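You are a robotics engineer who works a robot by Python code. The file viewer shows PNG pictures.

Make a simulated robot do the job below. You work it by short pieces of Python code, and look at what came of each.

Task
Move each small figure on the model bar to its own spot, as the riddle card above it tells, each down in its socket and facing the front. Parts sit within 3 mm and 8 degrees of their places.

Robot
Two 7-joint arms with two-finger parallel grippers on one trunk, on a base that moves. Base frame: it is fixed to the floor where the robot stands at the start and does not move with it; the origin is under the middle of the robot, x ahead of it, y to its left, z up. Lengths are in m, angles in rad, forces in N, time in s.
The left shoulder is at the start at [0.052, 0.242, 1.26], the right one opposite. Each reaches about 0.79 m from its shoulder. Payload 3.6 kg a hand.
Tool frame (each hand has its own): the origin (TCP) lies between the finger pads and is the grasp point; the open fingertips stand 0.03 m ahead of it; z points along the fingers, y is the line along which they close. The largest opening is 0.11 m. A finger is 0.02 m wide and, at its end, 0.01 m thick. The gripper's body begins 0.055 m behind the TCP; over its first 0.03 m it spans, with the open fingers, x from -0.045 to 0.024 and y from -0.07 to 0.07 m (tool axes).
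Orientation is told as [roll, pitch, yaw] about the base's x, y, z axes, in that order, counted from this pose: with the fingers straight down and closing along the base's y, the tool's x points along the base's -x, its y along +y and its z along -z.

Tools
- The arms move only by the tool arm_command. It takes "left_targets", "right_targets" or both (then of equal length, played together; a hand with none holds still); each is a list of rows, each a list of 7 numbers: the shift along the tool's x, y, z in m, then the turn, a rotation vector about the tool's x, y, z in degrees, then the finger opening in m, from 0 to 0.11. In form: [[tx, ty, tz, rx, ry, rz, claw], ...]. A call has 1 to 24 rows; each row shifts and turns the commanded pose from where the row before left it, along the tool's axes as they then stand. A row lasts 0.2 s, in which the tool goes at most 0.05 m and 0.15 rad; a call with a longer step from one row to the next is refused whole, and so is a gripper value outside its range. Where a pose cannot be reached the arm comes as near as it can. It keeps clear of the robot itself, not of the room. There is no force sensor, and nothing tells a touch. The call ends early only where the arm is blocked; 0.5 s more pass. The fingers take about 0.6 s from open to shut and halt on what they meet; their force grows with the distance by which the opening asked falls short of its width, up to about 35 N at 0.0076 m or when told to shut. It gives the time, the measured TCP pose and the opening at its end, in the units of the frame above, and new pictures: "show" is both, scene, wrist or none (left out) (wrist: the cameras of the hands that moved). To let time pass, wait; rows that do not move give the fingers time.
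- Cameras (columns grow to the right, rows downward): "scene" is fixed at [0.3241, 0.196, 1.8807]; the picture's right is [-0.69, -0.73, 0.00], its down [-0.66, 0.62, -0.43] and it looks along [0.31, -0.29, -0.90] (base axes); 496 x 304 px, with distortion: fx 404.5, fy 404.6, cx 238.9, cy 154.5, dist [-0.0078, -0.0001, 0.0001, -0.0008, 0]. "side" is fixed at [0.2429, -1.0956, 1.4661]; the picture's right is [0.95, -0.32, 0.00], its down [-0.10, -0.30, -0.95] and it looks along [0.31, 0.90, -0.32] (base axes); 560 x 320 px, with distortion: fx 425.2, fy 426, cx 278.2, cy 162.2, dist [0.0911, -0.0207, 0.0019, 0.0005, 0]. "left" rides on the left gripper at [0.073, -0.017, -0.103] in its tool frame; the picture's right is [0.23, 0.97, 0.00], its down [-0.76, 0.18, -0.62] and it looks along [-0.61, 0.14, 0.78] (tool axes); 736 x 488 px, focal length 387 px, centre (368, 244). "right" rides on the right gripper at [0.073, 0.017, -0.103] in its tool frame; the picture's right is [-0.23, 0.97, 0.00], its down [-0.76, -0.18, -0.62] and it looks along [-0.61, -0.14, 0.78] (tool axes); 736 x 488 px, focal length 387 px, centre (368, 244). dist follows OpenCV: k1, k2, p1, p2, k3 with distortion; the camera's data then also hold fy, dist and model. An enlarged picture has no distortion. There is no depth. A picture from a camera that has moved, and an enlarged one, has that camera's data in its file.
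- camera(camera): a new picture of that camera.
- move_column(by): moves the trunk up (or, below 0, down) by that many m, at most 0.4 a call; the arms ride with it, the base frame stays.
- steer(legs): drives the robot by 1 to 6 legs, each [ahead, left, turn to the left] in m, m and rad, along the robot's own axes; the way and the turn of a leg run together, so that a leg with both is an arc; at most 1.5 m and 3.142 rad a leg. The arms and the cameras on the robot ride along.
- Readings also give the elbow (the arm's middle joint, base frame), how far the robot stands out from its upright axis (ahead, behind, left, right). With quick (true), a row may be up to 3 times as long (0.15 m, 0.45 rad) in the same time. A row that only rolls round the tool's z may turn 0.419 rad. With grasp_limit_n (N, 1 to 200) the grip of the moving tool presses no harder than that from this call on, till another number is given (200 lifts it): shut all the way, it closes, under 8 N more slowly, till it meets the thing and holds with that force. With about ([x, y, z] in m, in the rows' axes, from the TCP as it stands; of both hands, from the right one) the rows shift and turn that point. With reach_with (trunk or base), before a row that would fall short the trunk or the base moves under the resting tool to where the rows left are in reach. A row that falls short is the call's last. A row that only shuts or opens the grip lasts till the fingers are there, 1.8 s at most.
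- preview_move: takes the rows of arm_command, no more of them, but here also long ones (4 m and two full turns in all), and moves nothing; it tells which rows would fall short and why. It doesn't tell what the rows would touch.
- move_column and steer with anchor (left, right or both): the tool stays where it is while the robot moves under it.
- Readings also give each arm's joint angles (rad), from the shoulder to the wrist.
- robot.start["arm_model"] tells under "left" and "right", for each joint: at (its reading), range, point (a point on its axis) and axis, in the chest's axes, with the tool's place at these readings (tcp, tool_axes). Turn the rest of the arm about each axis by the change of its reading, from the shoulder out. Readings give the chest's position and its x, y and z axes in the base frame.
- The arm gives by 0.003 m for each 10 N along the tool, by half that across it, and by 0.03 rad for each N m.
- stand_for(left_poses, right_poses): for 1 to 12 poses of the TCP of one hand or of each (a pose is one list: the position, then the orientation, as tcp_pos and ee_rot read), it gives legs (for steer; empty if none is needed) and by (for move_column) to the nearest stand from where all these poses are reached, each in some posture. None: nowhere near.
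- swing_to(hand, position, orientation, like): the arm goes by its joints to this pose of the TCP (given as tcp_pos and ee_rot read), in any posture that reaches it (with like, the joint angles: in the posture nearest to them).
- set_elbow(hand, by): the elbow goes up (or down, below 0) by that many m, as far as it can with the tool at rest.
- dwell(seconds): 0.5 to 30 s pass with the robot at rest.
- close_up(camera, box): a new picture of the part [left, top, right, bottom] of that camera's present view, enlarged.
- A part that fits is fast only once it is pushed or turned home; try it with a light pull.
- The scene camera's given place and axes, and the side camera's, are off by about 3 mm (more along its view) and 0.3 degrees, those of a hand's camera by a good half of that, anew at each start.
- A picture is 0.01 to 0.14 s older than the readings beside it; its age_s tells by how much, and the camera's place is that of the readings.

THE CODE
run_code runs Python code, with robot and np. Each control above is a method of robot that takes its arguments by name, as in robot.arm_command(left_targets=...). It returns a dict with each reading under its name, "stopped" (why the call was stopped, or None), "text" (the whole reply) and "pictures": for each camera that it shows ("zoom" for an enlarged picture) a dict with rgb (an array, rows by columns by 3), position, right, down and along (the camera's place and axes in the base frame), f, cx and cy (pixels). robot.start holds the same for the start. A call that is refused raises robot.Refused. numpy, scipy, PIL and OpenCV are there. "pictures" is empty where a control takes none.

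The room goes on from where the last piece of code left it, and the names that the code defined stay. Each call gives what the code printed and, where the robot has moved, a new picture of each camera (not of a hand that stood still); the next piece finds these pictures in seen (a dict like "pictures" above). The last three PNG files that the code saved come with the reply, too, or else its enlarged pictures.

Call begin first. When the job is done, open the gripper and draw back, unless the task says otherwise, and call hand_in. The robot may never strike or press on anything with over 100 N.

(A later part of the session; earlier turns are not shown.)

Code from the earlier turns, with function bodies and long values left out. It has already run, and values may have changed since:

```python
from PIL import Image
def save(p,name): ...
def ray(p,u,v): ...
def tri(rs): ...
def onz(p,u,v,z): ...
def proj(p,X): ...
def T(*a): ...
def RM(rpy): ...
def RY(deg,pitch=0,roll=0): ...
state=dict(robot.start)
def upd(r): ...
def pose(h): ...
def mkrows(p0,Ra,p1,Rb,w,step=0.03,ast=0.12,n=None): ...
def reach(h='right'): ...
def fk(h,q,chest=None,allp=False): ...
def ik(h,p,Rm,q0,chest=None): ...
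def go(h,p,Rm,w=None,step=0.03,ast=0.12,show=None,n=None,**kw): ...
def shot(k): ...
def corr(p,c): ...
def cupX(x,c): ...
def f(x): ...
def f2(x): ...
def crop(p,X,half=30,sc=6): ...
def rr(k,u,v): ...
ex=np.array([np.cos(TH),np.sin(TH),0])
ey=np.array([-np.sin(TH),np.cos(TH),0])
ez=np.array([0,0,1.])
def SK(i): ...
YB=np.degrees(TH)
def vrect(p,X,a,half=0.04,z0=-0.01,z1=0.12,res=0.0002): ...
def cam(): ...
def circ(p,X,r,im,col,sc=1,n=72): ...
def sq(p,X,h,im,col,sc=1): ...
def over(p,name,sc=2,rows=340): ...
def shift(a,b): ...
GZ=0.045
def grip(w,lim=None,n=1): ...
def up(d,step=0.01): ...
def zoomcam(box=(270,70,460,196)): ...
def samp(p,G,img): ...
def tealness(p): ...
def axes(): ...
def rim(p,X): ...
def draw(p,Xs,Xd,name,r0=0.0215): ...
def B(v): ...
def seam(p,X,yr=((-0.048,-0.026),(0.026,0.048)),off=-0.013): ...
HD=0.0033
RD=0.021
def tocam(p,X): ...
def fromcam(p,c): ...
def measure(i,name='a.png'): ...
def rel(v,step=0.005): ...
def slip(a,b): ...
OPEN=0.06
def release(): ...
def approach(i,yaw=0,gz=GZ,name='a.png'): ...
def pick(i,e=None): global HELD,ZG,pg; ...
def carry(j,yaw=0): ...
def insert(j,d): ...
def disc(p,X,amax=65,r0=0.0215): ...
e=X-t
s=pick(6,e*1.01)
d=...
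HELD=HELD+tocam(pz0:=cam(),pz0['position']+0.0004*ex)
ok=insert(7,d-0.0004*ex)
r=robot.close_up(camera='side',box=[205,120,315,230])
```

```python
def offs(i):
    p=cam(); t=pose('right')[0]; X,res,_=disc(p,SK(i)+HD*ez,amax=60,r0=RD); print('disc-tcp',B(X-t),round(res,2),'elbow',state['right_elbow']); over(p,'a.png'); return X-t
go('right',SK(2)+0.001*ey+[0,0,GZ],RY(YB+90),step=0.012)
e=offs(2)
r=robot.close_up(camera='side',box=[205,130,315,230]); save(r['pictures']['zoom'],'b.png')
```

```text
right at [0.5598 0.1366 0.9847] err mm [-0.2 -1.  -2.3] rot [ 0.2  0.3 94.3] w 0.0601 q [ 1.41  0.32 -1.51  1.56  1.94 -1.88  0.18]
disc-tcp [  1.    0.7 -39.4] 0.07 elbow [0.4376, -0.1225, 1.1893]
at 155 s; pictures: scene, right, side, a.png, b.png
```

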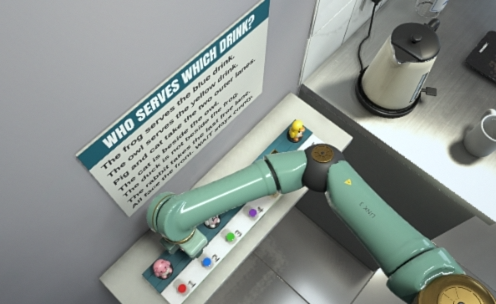

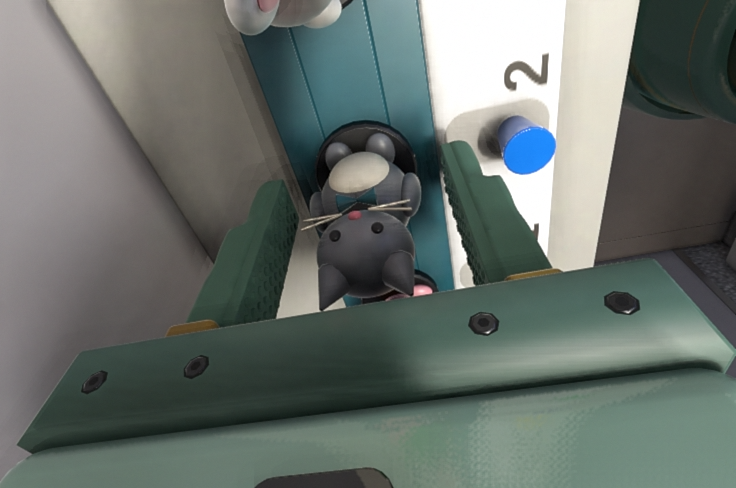

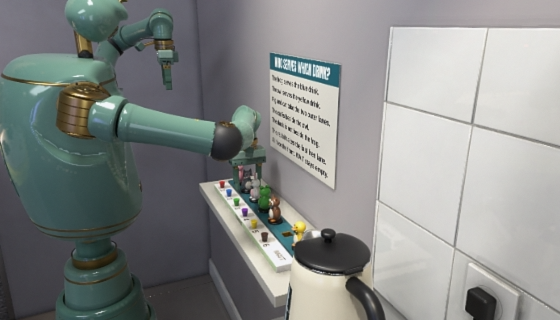

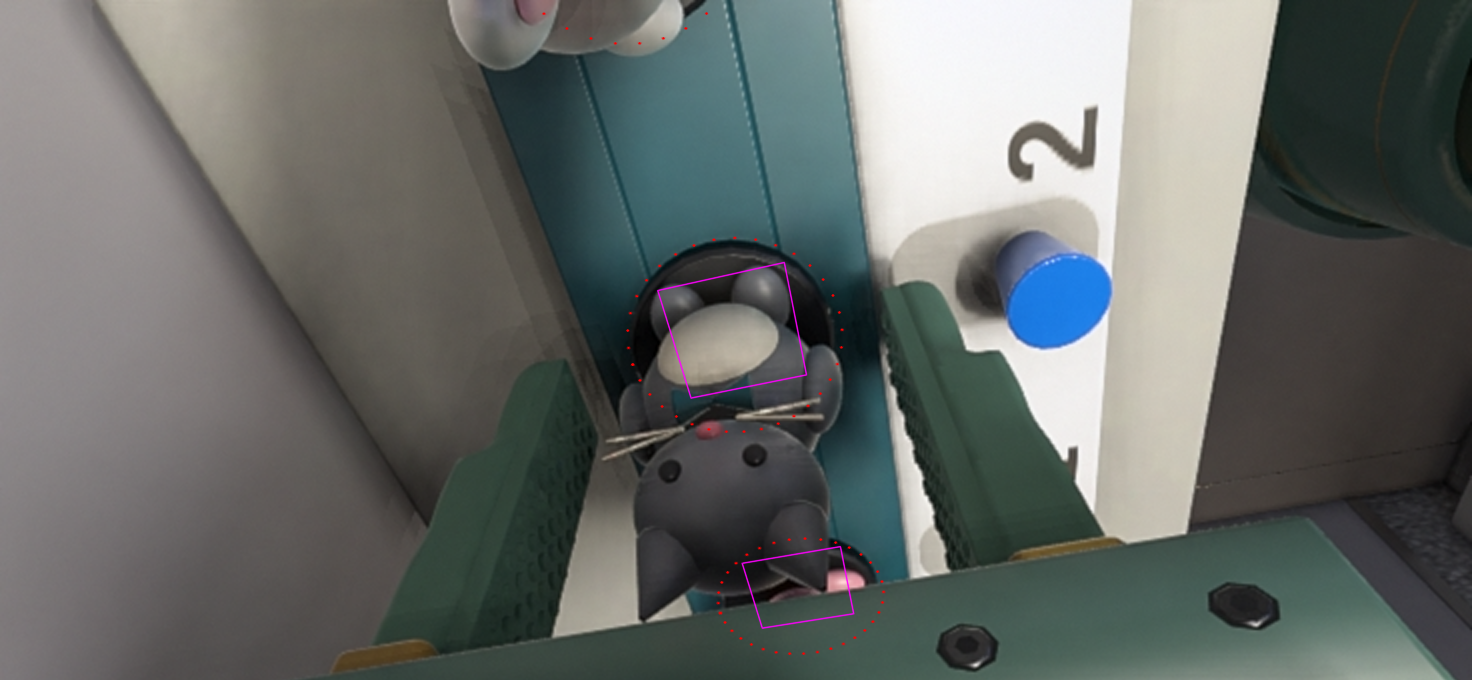

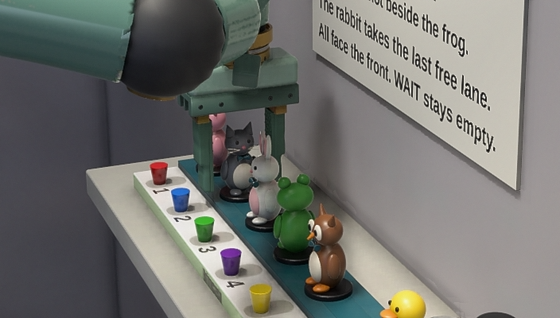

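```python
rel(0.0007*ey+0.001*ez-0.0003*ex)
s=pick(2)
if abs(s).max()<3: d=carry(6)
```

```text
rel [-0.3  0.7  1. ] -> [0.5592, 0.1371, 0.9876] [ 0.11  0.29 94.31] w 0.0601 None
width 0.0394 None [0.5592, 0.1368, 0.9877]
shift on grip px [ 0.1 -0.3  0.1 -0.1]
held: disc-tcp [  1.1   0.5 -42.4] 0.06 ZG 0.045700000000000074
up 0.024 [0.559, 0.1365, 1.0105] [ 0.11  0.11 94.48] w 0.0394 None
slip on lift [ 0.1 -0.7 -0.1  0. ]
up 0.1 [0.5593, 0.1373, 1.1097] [ 0.11  0.11 94.48] w 0.0394 None
right at [ 0.5822 -0.175   1.1129] err mm [-0.4 -0.4  0.9] rot [ 0.1 -0.1  4.1] w 0.0394 q [ 1.84  1.03 -1.7   1.6   2.3  -1.95  1.12]
right at [ 0.5818 -0.1729  1.0491] err mm [-0.8  1.7  1.4] rot [ 0.  -0.1  4.2] w 0.0394 q [ 1.69  1.03 -1.69  1.61  2.13 -1.78  1.05]
right at [ 0.5832 -0.1758  1.015 ] err mm [ 0.6 -1.2 -0.7] rot [ 0.1 -0.1  4.2] w 0.0394 q [ 1.61  1.03 -1.69  1.59  2.06 -1.69  1.  ]
slip since grasp [-2.3 -0.1 -0.4 -0.1]
rim-model [-1.   0.6  0. ] rim width 26.2 need [  0.1   1.  -31.1]
at 165 s; pictures: scene, right, side, a.png
```

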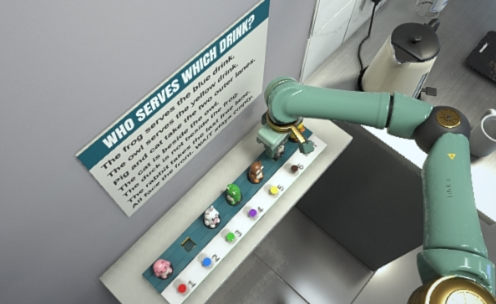

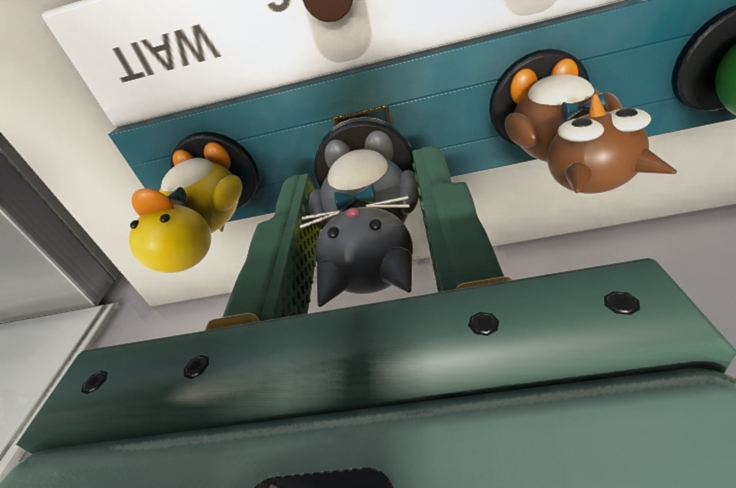

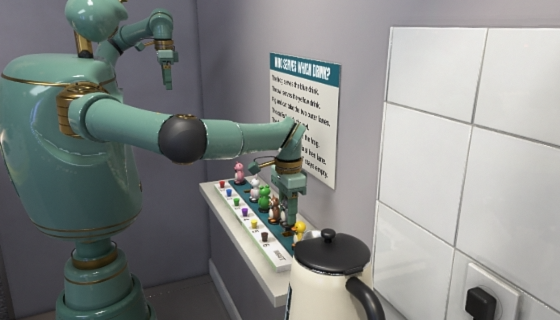

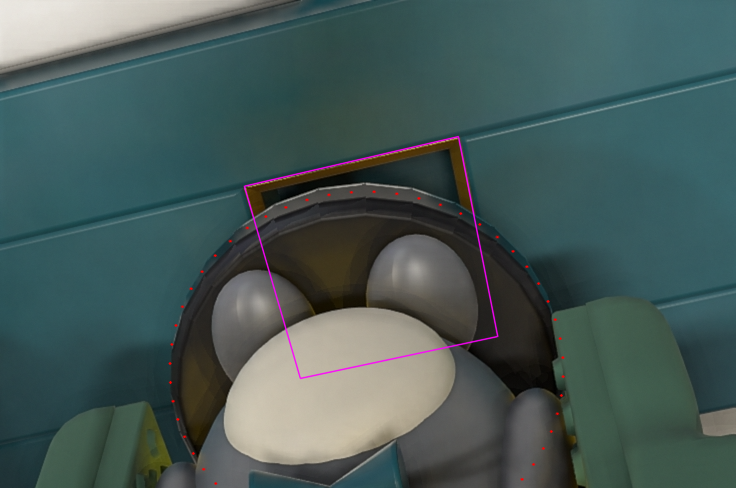

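```python
ok=insert(6,d); print(ok)
r=robot.close_up(camera='side',box=[245,185,330,250]); save(r['pictures']['zoom'],'c.png')
```

```text
rel [ 0.1  1.  -3. ] -> [0.5812, -0.1746, 1.0116] [ 0.   -0.06  4.24] w 0.0394 None
rim-model [ 0.4 -0.5  0. ] rim width 26.3 need [  0.1   0.2 -28. ]
rel [ 0.1  0.2 -5. ] -> [0.5833, -0.1739, 1.0069] [0.   0.   3.72] w 0.0394 None
rel [  0.    0.  -12.2] -> [0.583, -0.1745, 0.9953] [0.   0.   3.84] w 0.0394 None
slip [-0.1  0.2  0.  -0. ]
rel [ 0.   0.  -8.3] -> [0.5836, -0.1738, 0.9863] [0.11 0.   3.84] w 0.0394 None
slip [-0.2  0.5  0.1  0.4]
True
at 169 s; pictures: scene, right, side, a.png, c.png
```

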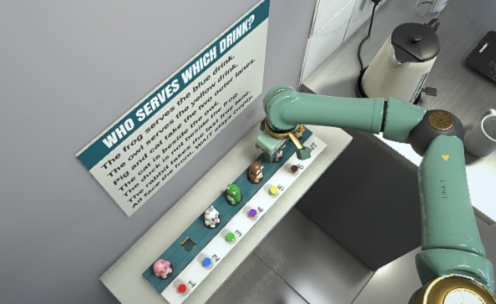

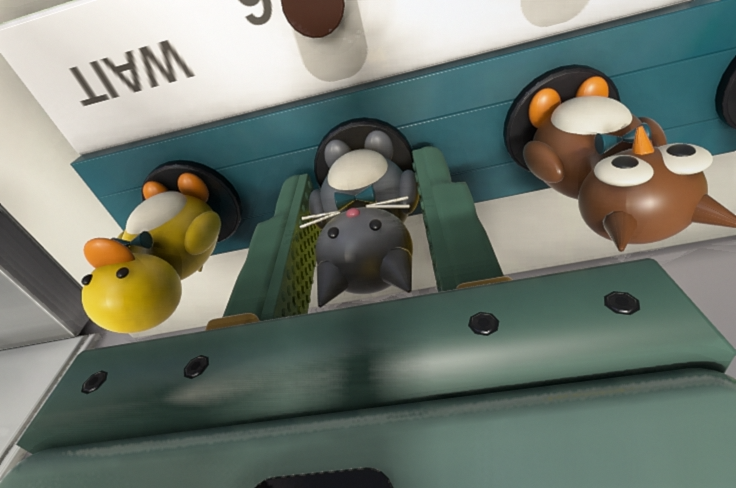

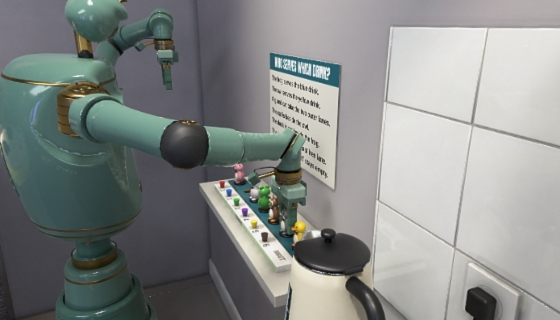

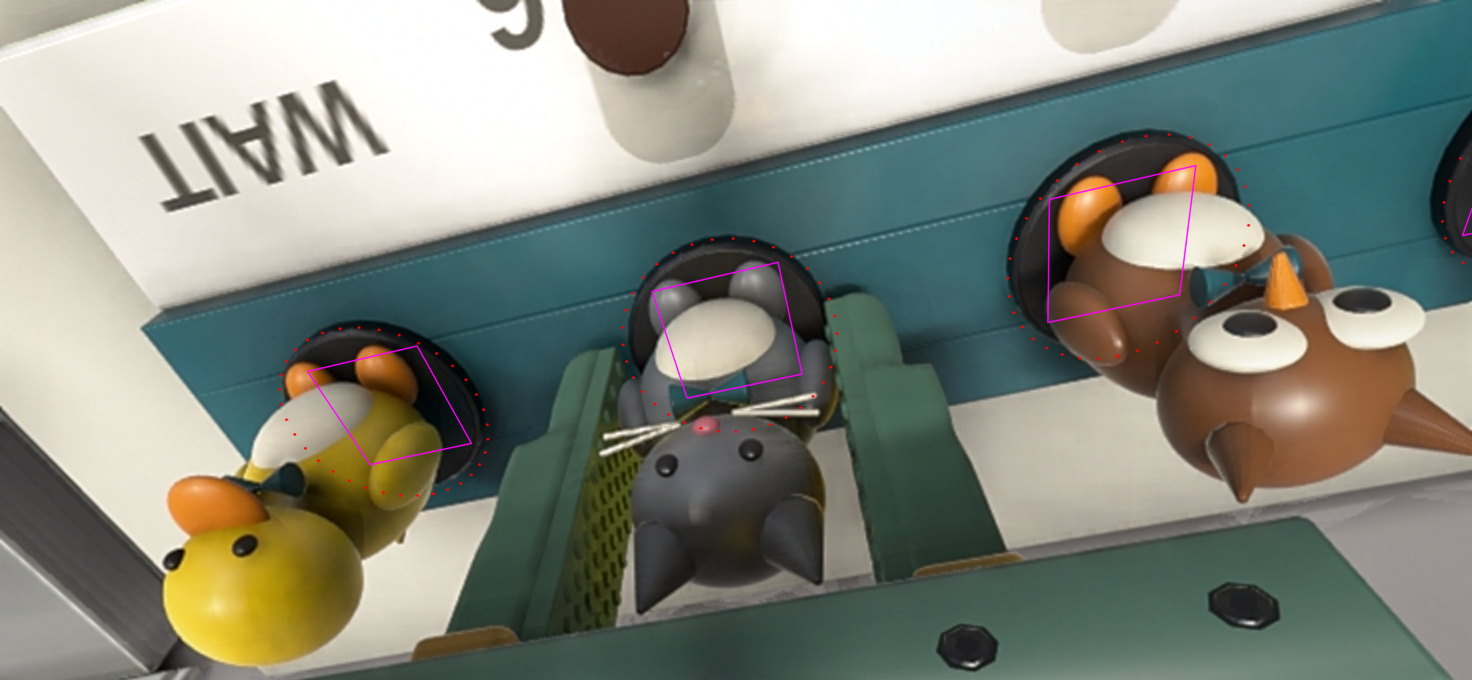

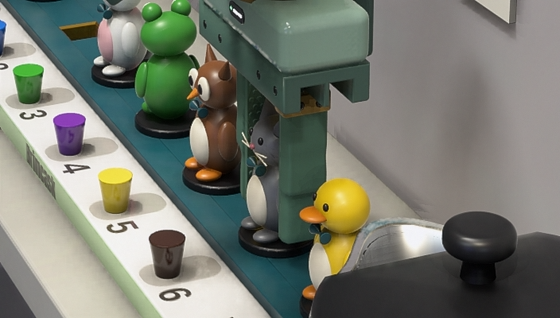

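```python
release()
go('right',SK(4)+[0,0,0.16],RY(YB-90),ast=0.12)
p0,Ra=pose('right')
print(robot.preview_move(right_targets=mkrows(p0,Ra,SK(4)+[0,0,GZ],RY(YB-90),OPEN,n=8))['text'])
over(cam(),'a.png')
```

```text
width 0.0602 None [0.584, -0.1738, 0.9858]
drop on release px [-0.2 -0.3 -0.4 -0.1]
up 0.04 [0.5829, -0.1745, 1.0265] [0.11 0.   3.84] w 0.0602 None
up 0.07 [0.5822, -0.1757, 1.0963] [0.11 0.   3.84] w 0.0602 None
right at [ 0.5708 -0.0167  1.1011] err mm [-0.5  2.3 -0.9] rot [  0.   -0.4 -85.8] w 0.0602 q [ 2.    0.7  -1.96  1.74  2.31 -1.66  2.96]
every row is in reach
at 175 s; pictures: scene, right, side, a.png
```

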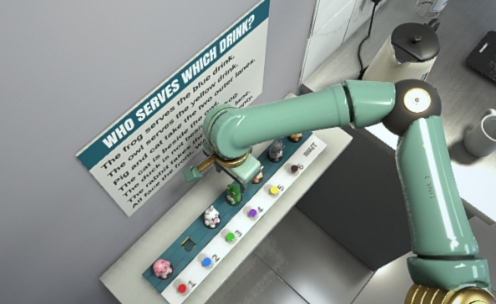

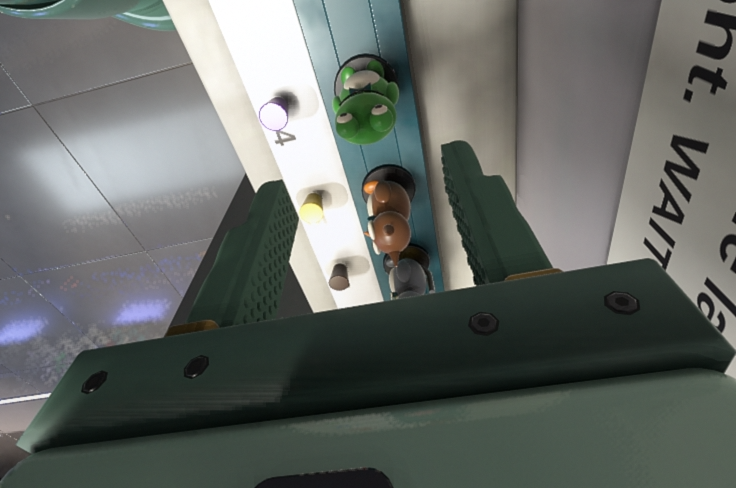

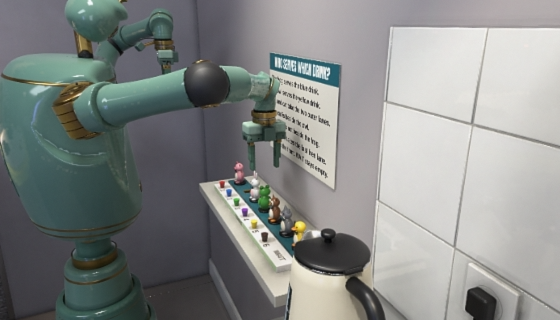

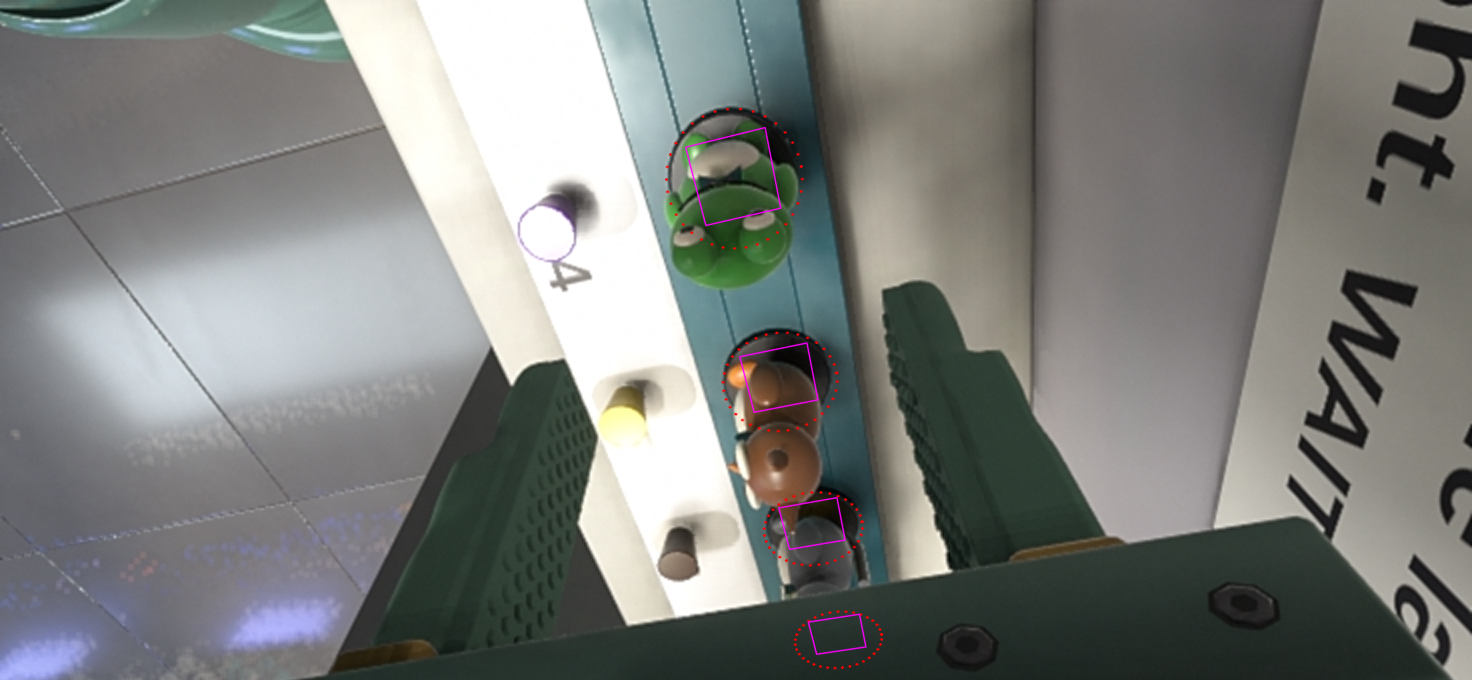

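```python
r=upd(robot.set_elbow(hand='right',by=0.04)); print(state['right_joint angles'],state['right_elbow'],r['stopped'])
go('right',SK(4)+[0,0,0.10],RY(YB-90),step=0.02)
go('right',SK(4)+[0,0,GZ],RY(YB-90),step=0.012)
e=offs(4)
r=robot.close_up(camera='side',box=[215,130,325,230]); save(r['pictures']['zoom'],'b.png')
```

```text
[2.159, 0.632, -2.19, 1.735, 2.358, -1.463, 2.827] [0.3805, -0.2162, 1.3778] None
right at [ 0.571  -0.0196  1.042 ] err mm [-0.3 -0.6  0. ] rot [  0.1   0.  -86.1] w 0.0602 q [ 2.03  0.64 -2.21  1.74  2.2  -1.34  2.82]
right at [ 0.5723 -0.0198  0.9853] err mm [ 1.  -0.8 -1.7] rot [ -0.1  -0.1 -85.4] w 0.0602 q [ 1.91  0.61 -2.22  1.7   2.08 -1.24  2.8 ]
disc-tcp [ -3.1  -0.7 -40. ] 0.11 elbow [0.4065, -0.2116, 1.3154]
at 178 s; pictures: scene, right, side, a.png, b.png
```

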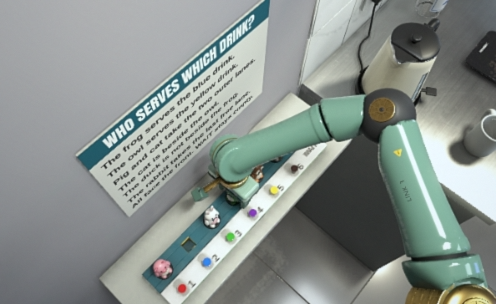

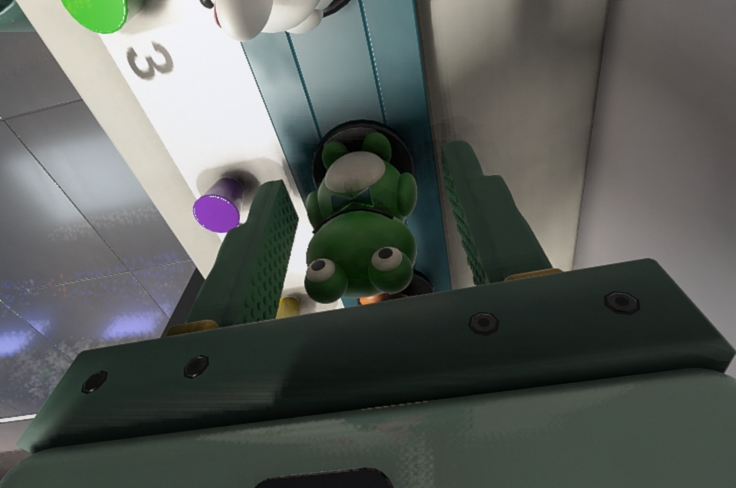

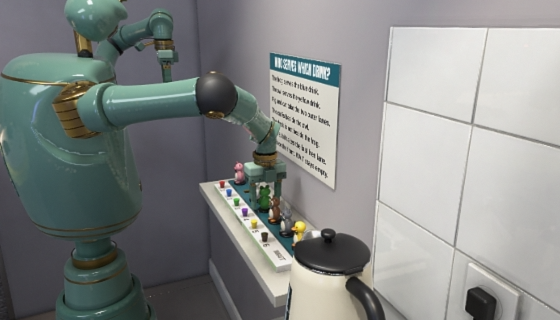

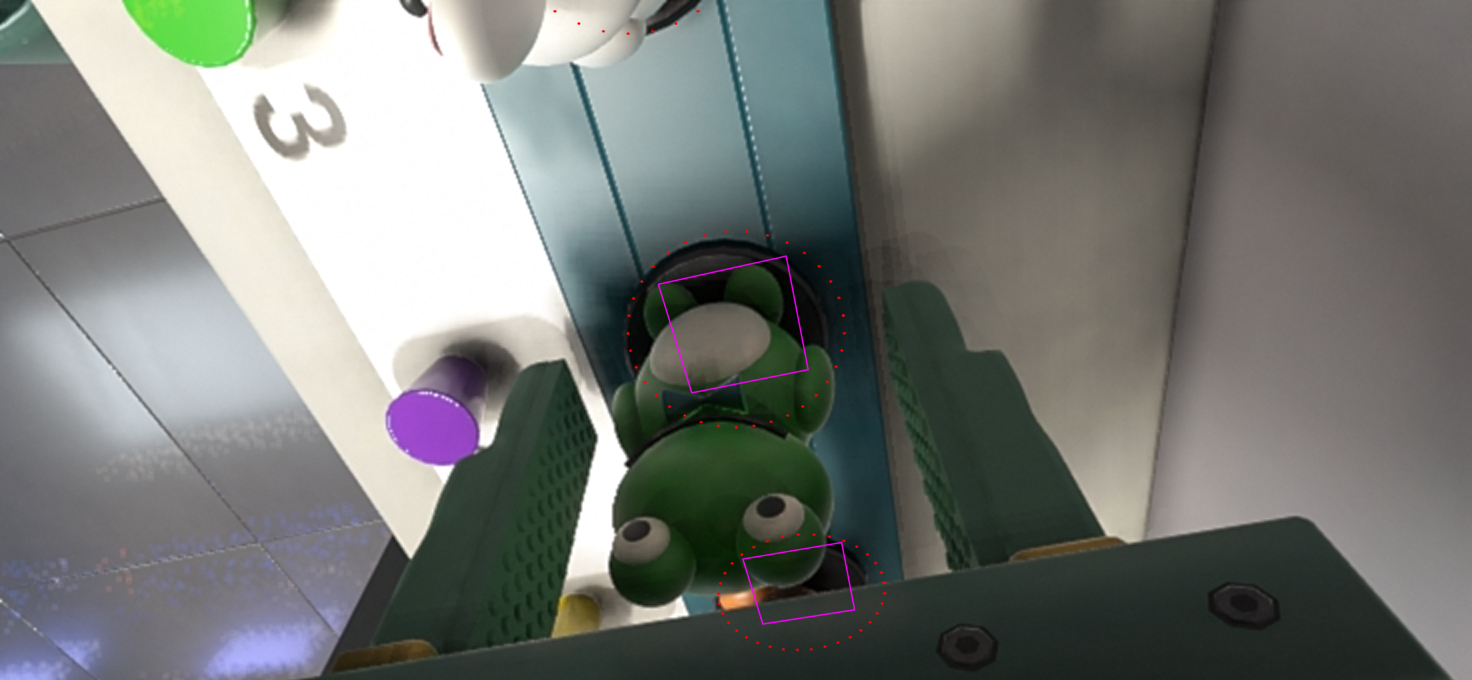

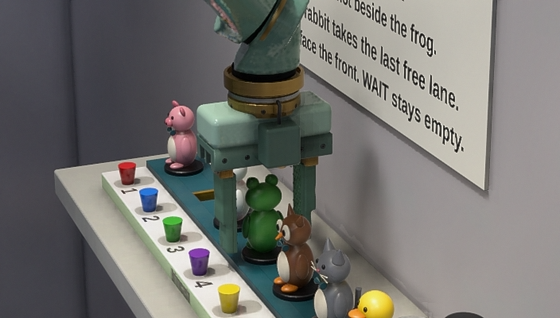

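```python
NOM=np.array([-0.0012,-0.0305,0.1603])
def offs(i):
    p=cam(); X,res,_=disc(p,SK(i)+HD*ez,amax=60,r0=RD); e=X-(fromcam(p,NOM)-0.001*axes()[0]); print('disc-nominal',B(e),round(res,2)); return e
e=offs(4)
p0,Ra=pose('right'); go('right',p0+[e[0],e[1],0.001],RY(YB-90)); e=offs(4)
s=pick(4,e)
if abs(s).max()<3: d=carry(2)
```

```text
disc-nominal [-0.6 -1.2  1.1] 0.1
right at [ 0.571  -0.0206  0.9874] err mm [-0.7  0.5  1.1] rot [ -0.1  -0.1 -86.1] w 0.0602 q [ 1.91  0.61 -2.22  1.7   2.08 -1.24  2.81]
disc-nominal [-0.1 -0.7 -0.7] 0.08
width 0.0393 None [0.5715, -0.021, 0.9876]
shift on grip px [ 0.6 -2.   1.9 -3.5]
held: disc-tcp [ -0.8   1.2 -42.3] 0.07 ZG 0.045600000000000085
up 0.024 [0.5706, -0.0201, 1.0122] [ -0.17  -0.23 -86.12] w 0.0392 None
slip on lift [ 0.3 -0.9  0.1 -0.3]
up 0.1 [0.5702, -0.0233, 1.1108] [ -0.06   0.06 -86.  ] w 0.0392 None
right at [0.5613 0.138  1.1132] err mm [1.3 1.4 1.2] rot [ 0.2 -0.2  4. ] w 0.0392 q [ 1.92  0.32 -1.8   1.59  2.34 -1.7   1.68]
right at [0.5606 0.1365 1.0463] err mm [ 0.6 -0.1 -1.3] rot [ 0.1 -0.2  4.3] w 0.0392 q [ 1.79  0.32 -1.84  1.6   2.17 -1.6   1.66]
right at [0.5615 0.1352 1.0175] err mm [ 1.5 -1.4  1.9] rot [-0.2  0.2  4.2] w 0.0392 q [ 1.73  0.3  -1.85  1.58  2.1  -1.57  1.64]
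slip since grasp [-2.2  1.1 -0.   1.3]
rim-model [ 0.  -0.3  0. ] rim width 26.3 need [  2.2   0.3 -31.9]
at 188 s; pictures: scene, right, side, a.png
```

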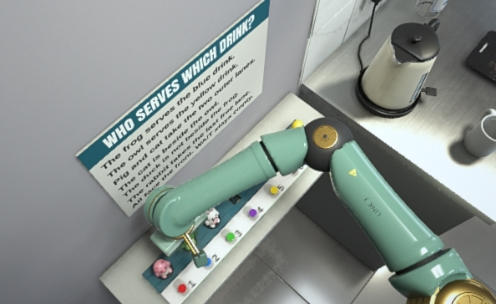

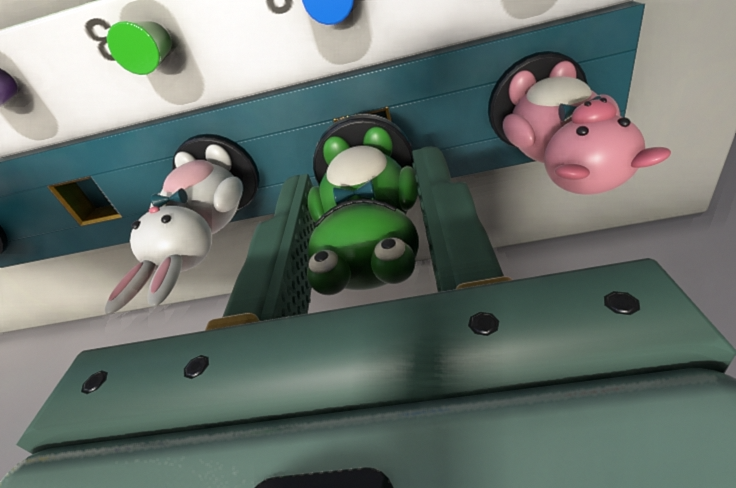

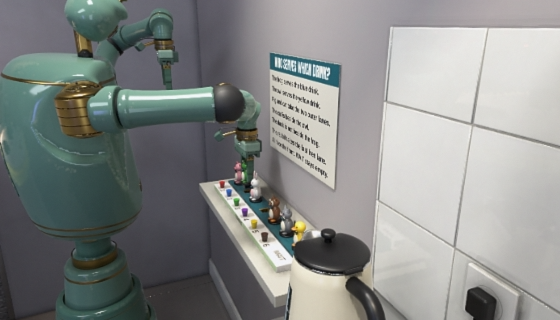

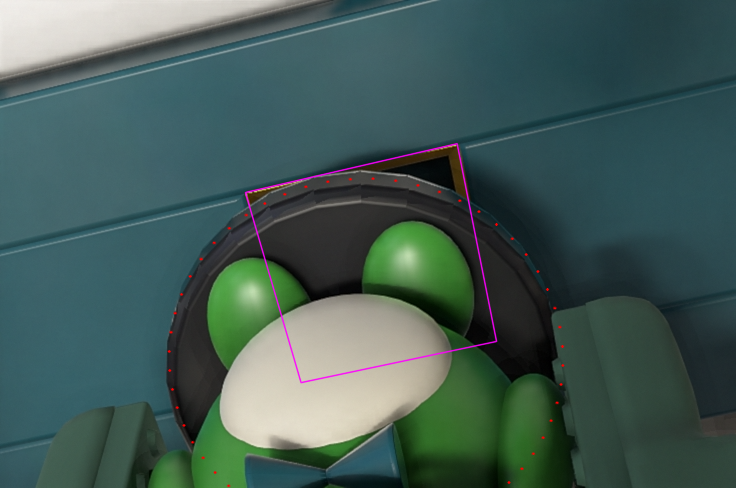

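```python
ok=insert(2,d); print(ok)
r=robot.close_up(camera='side',box=[215,155,295,215]); save(r['pictures']['zoom'],'c.png')
```

```text
rel [ 2.2  0.3 -3. ] -> [0.5612, 0.1364, 1.0131] [-0.29  0.29  4.18] w 0.0392 None
rim-model [-0.9 -1.   0. ] rim width 26.3 need [  0.6   0.1 -29. ]
rel [ 0.6  0.1 -5. ] -> [0.562, 0.1374, 1.0084] [-0.29  0.29  4.18] w 0.0392 None
rel [  0.    0.  -13.8] -> [0.5615, 0.1372, 0.9945] [-0.29  0.29  4.18] w 0.0392 None
slip [-0.   0.1  0.  -0.2]
rel [ 0.   0.  -7.6] -> [0.5628, 0.1366, 0.9881] [-0.17  0.34  4.24] w 0.0392 None
slip [-0.1  0.3 -0.  -0.2]
True
at 191 s; pictures: scene, right, side, a.png, c.png
```

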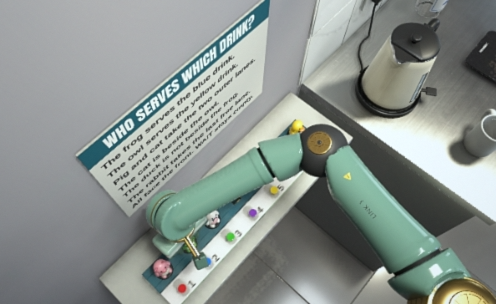

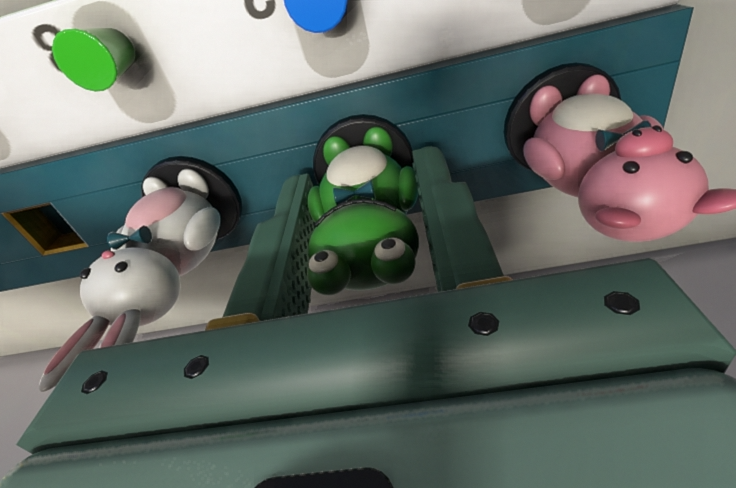

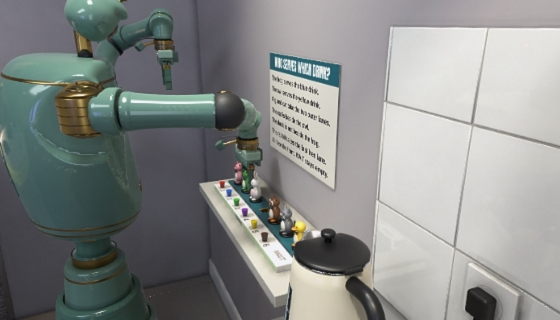

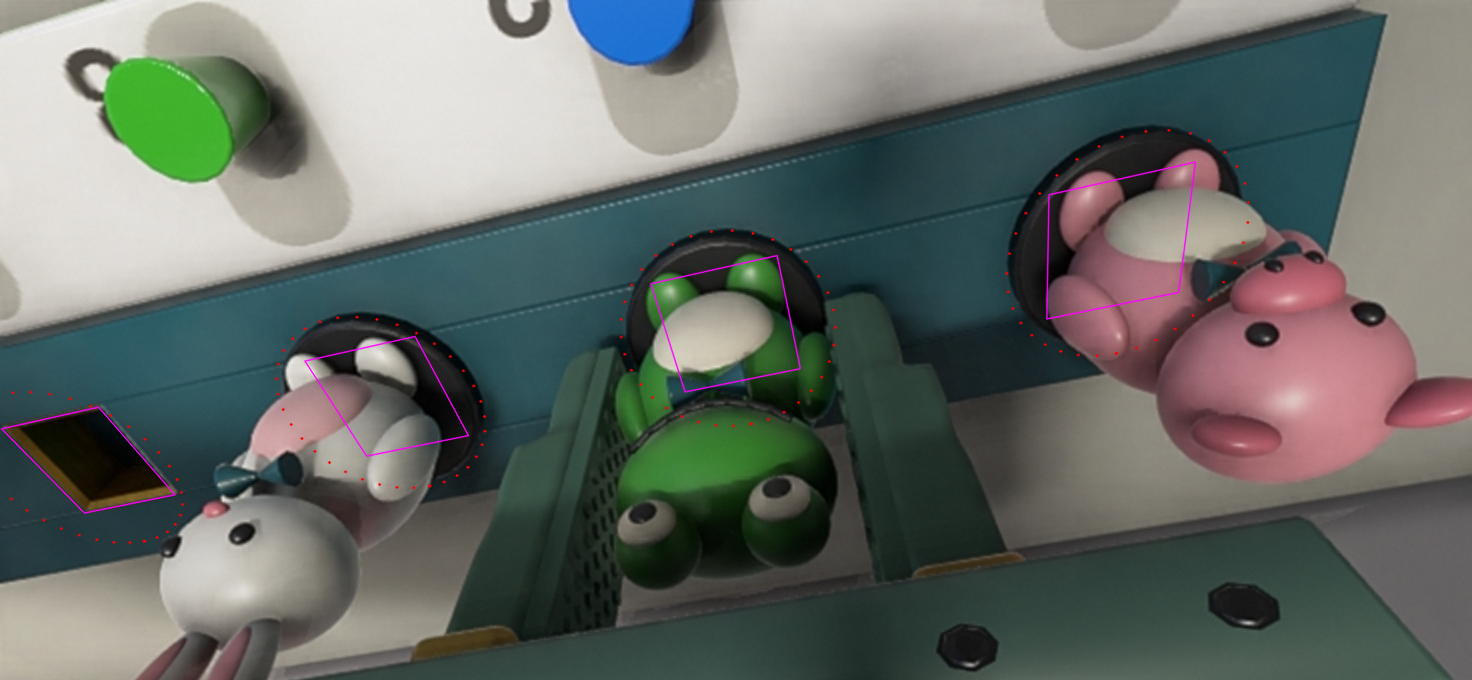

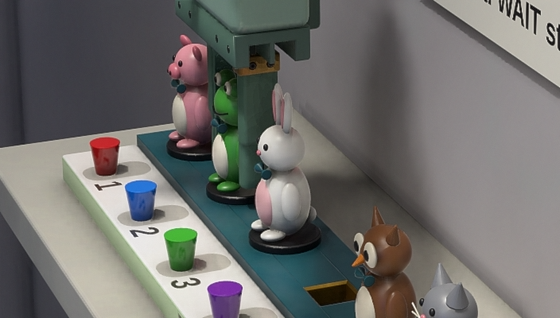

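```python
release()
approach(7); e=offs(7)
r=robot.close_up(camera='side',box=[215,155,295,215]); save(r['pictures']['zoom'],'c.png')
```

```text
width 0.0602 None [0.5623, 0.1368, 0.9866]
drop on release px [ 0.8  0.8 -0.9  1. ]
up 0.04 [0.5624, 0.1361, 1.0273] [-0.23  0.34  4.18] w 0.0602 None
up 0.07 [0.5631, 0.136, 1.0968] [-0.23  0.34  4.18] w 0.0602 None
right at [ 0.587  -0.2509  1.0981] err mm [-1.2  1.5  1.1] rot [ 0.2 -0.1  4.1] w 0.0602 q [ 1.83  1.1  -1.76  1.44  2.26 -1.89  0.86]
right at [ 0.5894 -0.2527  1.0405] err mm [ 1.2 -0.3 -1.5] rot [0. 0. 4.] w 0.0602 q [ 1.7   1.1  -1.75  1.42  2.14 -1.73  0.78]
right at [ 0.5876 -0.253   0.9885] err mm [-0.6 -0.6  1.5] rot [ 0.1 -0.1  4. ] w 0.0602 q [ 1.61  1.08 -1.78  1.4   2.05 -1.56  0.71]
disc-tcp [ -0.7   0.3 -43.2] 0.17
disc-nominal [ 1.9  0.9 -1.1] 0.17
at 200 s; pictures: scene, right, side, a.png, c.png
```

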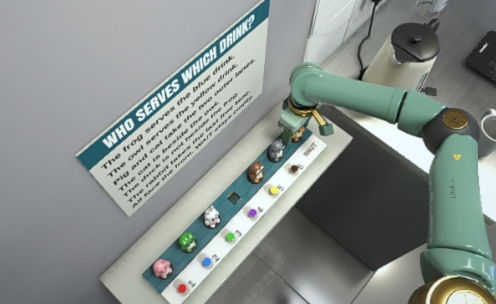

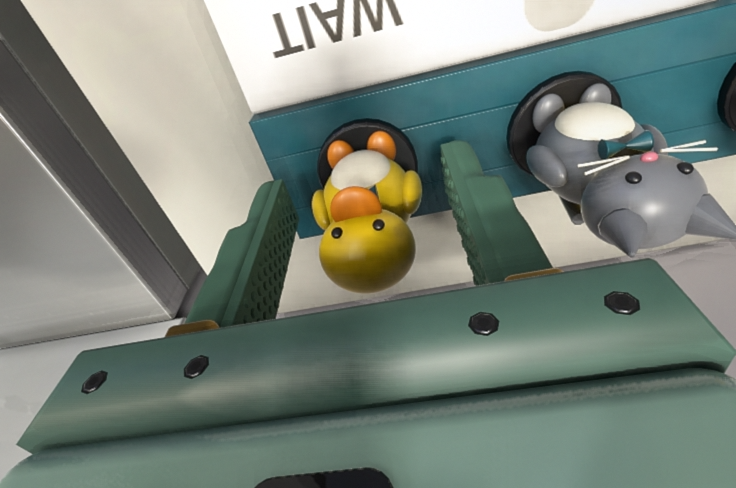

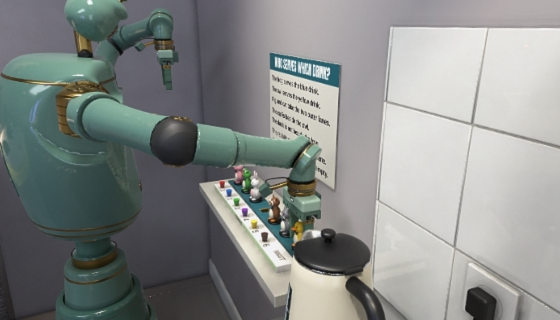

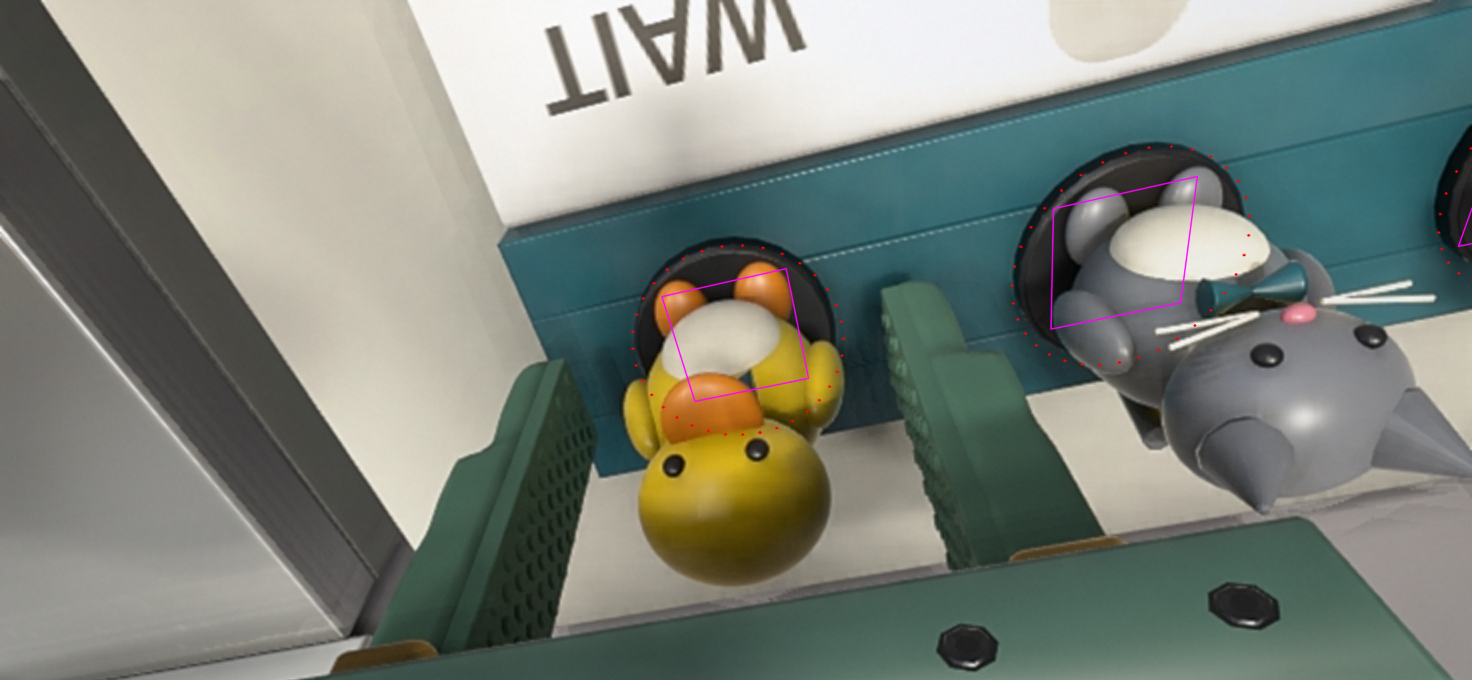

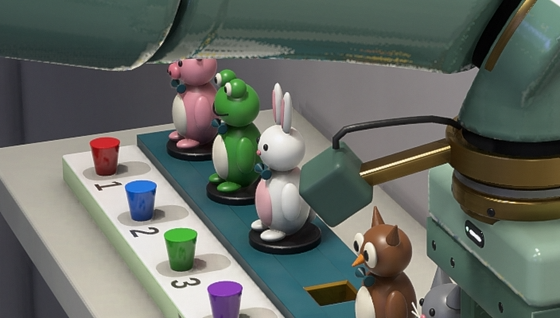

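```python
s=pick(7,0.0006*ex+0.001*ey)
if abs(s).max()<3: d=carry(4)
```

```text
rel [0.6 1.  0. ] -> [0.5866, -0.2518, 0.9881] [ 0.   -0.11  3.95] w 0.0602 None
width 0.0395 None [0.587, -0.2518, 0.9877]
shift on grip px [ 1.5 -0.1  1.9  0. ]
held: disc-tcp [  0.6  -1.5 -42.4] 0.15 ZG 0.045700000000000074
up 0.024 [0.5874, -0.2515, 1.0127] [0.06 0.   3.95] w 0.0395 None
slip on lift [ 0.1 -0.5 -0.  -0. ]
up 0.1 [0.5871, -0.252, 1.1131] [0.06 0.   3.95] w 0.0395 None
right at [ 0.5695 -0.0175  1.11  ] err mm [-1.8  1.5 -2. ] rot [-0.3  0.   4.6] w 0.0395 q [ 1.92  0.73 -1.81  1.74  2.3  -1.78  1.45]
right at [ 0.5714 -0.0193  1.0476] err mm [ 0.1 -0.3 -0.1] rot [-0.1 -0.2  4. ] w 0.0395 q [ 1.78  0.74 -1.82  1.74  2.13 -1.66  1.42]
right at [ 0.5727 -0.0201  1.0164] err mm [ 1.4 -1.1  0.7] rot [-0.1 -0.2  4. ] w 0.0395 q [ 1.71  0.73 -1.83  1.73  2.05 -1.6   1.4 ]
slip since grasp [ 0.2 -1.7 -0.6 -0.8]
rim-model [-0.8  1.4  0. ] rim width 26.3 need [  0.1   0.3 -31.7]
at 208 s; pictures: scene, right, side, a.png
```

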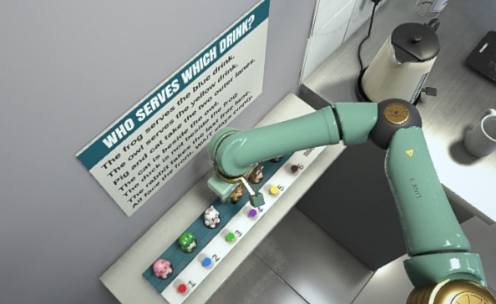

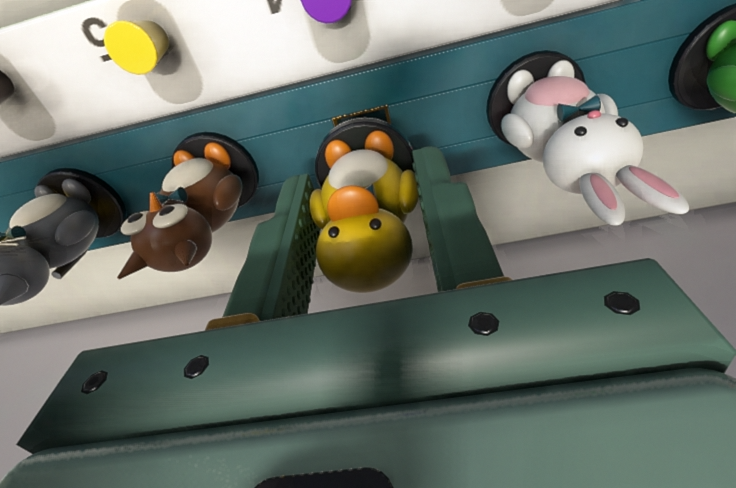

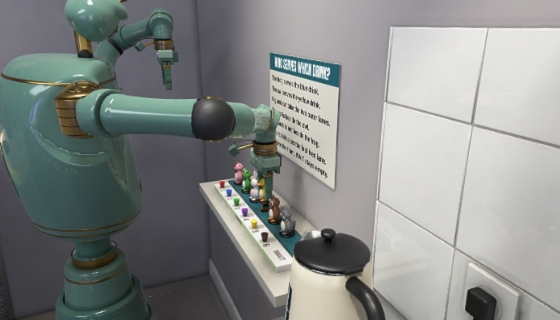

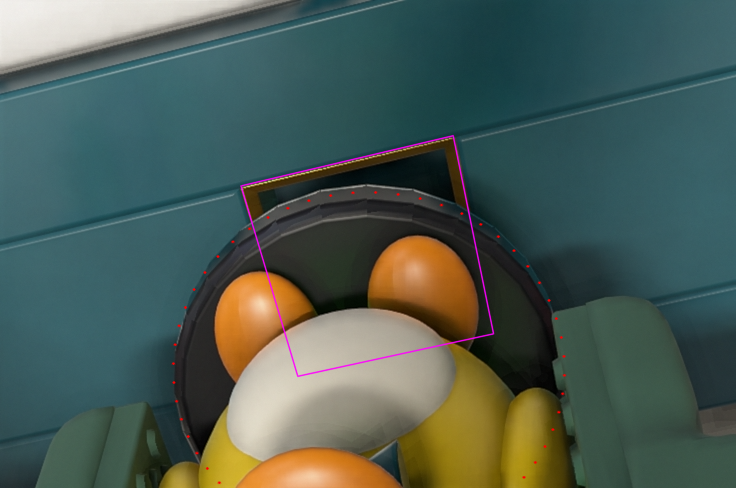

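```python
ok=insert(4,d); print(ok)
if ok:
    release()
    ims=[]
    for i in range(1,7):
        go('right',SK(i)-0.075*ex+[0,0,0.145],RY(YB),w=0.11)
        p=cam(); u,v=proj(p,SK(i)+0.03*ez)
        X,res,_=disc(p,SK(i)+HD*ez,amax=60,r0=RD); sm=seam(p,SK(i))
        print('lane',i,'disc-socket',B(X-SK(i)),'x-seam',round(float((X-SK(i))@ex-sm.mean())*1000,1),round(res,2))
        z=zoomcam((int(u-75),int(v-70),int(u+75),int(v+80)))
        im=np.asarray(z['rgb']).astype(np.uint8); w=im.shape[1]
        ims.append(np.ascontiguousarray(np.rot90(im[:,w//2-200:w//2+200],2)))
    Image.fromarray(np.vstack([np.hstack(ims[:3]),np.hstack(ims[3:])])).save('a.png')
    go('right',[0.40,-0.06,1.2],RY(YB))
    r=robot.close_up(camera='side',box=[210,155,315,255]); save(r['pictures']['zoom'],'b.png')
    r=robot.close_up(camera='scene',box=[135,115,325,304]); save(r['pictures']['zoom'],'c.png')
```

```text
rel [ 0.1  0.3 -3. ] -> [0.5712, -0.0196, 1.0123] [ 0.06 -0.17  3.95] w 0.0395 None
rim-model [-0.2 -0.3  0. ] rim width 26.2 need [ -0.5  -0.1 -27.6]
rel [-0.5 -0.1 -5. ] -> [0.5705, -0.0186, 1.0073] [ 0.06 -0.17  3.95] w 0.0395 None
rel [  0.    0.  -12.6] -> [0.5712, -0.0186, 0.9957] [ 0.06 -0.17  3.95] w 0.0395 None
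slip [-0.   0.3  0.   0.1]
rel [ 0.   0.  -8.7] -> [0.5718, -0.018, 0.9873] [-0.06 -0.23  3.95] w 0.0395 None
slip [0.  0.6 0.1 0.5]
True
width 0.0602 None [0.5707, -0.0184, 0.9857]
drop on release px [-0.1  0.9 -0.2  2.1]
up 0.04 [0.571, -0.0175, 1.0262] [-0.06 -0.23  3.95] w 0.0602 None
up 0.07 [0.5709, -0.0171, 1.0963] [-0.06 -0.23  3.95] w 0.0602 None
right at [0.4788 0.2077 1.0886] err mm [-0.8 -1.3  1.6] rot [-0.1  0.3  4.2] w 0.1099 q [ 1.92  0.16 -1.81  1.76  2.27 -1.59  1.94]
lane 1 disc-socket [-0.2  0.   3.3] x-seam -0.4 0.23
right at [0.4856 0.1293 1.0865] err mm [ 0.4 -1.9 -0.5] rot [0.2 0.1 4.4] w 0.1099 q [ 1.93  0.4  -1.84  1.93  2.23 -1.59  1.87]
lane 2 disc-socket [-0.4 -0.   3.3] x-seam -0.2 0.13
right at [0.4913 0.0545 1.0865] err mm [ 0.4  1.1 -0.5] rot [-0.1 -0.3  4. ] w 0.1099 q [ 1.95  0.64 -1.87  2.04  2.21 -1.62  1.76]
lane 3 disc-socket [ 0.2 -0.8  3.3] x-seam 0.1 0.15
right at [ 0.496  -0.0232  1.0866] err mm [-0.5  1.2 -0.4] rot [0.1 0.3 4. ] w 0.1099 q [ 1.96  0.87 -1.89  2.06  2.22 -1.68  1.59]
lane 4 disc-socket [-1.3  0.5  3.3] x-seam -0.3 0.23
right at [ 0.5011 -0.103   1.0892] err mm [-1.  -0.8  2.2] rot [-0.1  0.1  4.4] w 0.1099 q [ 1.96  1.08 -1.9   2.04  2.22 -1.76  1.39]
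lane 5 disc-socket [ 0.  -0.1  3.3] x-seam -0.4 0.19
right at [ 0.5093 -0.1799  1.0854] err mm [ 1.5  0.1 -1.6] rot [ 0.  -0.1  4. ] w 0.1099 q [ 1.94  1.24 -1.88  1.93  2.22 -1.82  1.17]
lane 6 disc-socket [ 0.6 -0.8  3.3] x-seam 0.4 0.12
right at [ 0.3997 -0.0617  1.2001] err mm [-0.3 -1.7  0.1] rot [-0.1 -0.2  4. ] w 0.1099 q [ 2.33  1.12 -1.81  2.35  2.69 -2.    1.8 ]
at 224 s; pictures: scene, right, side, a.png, b.png, c.png
```

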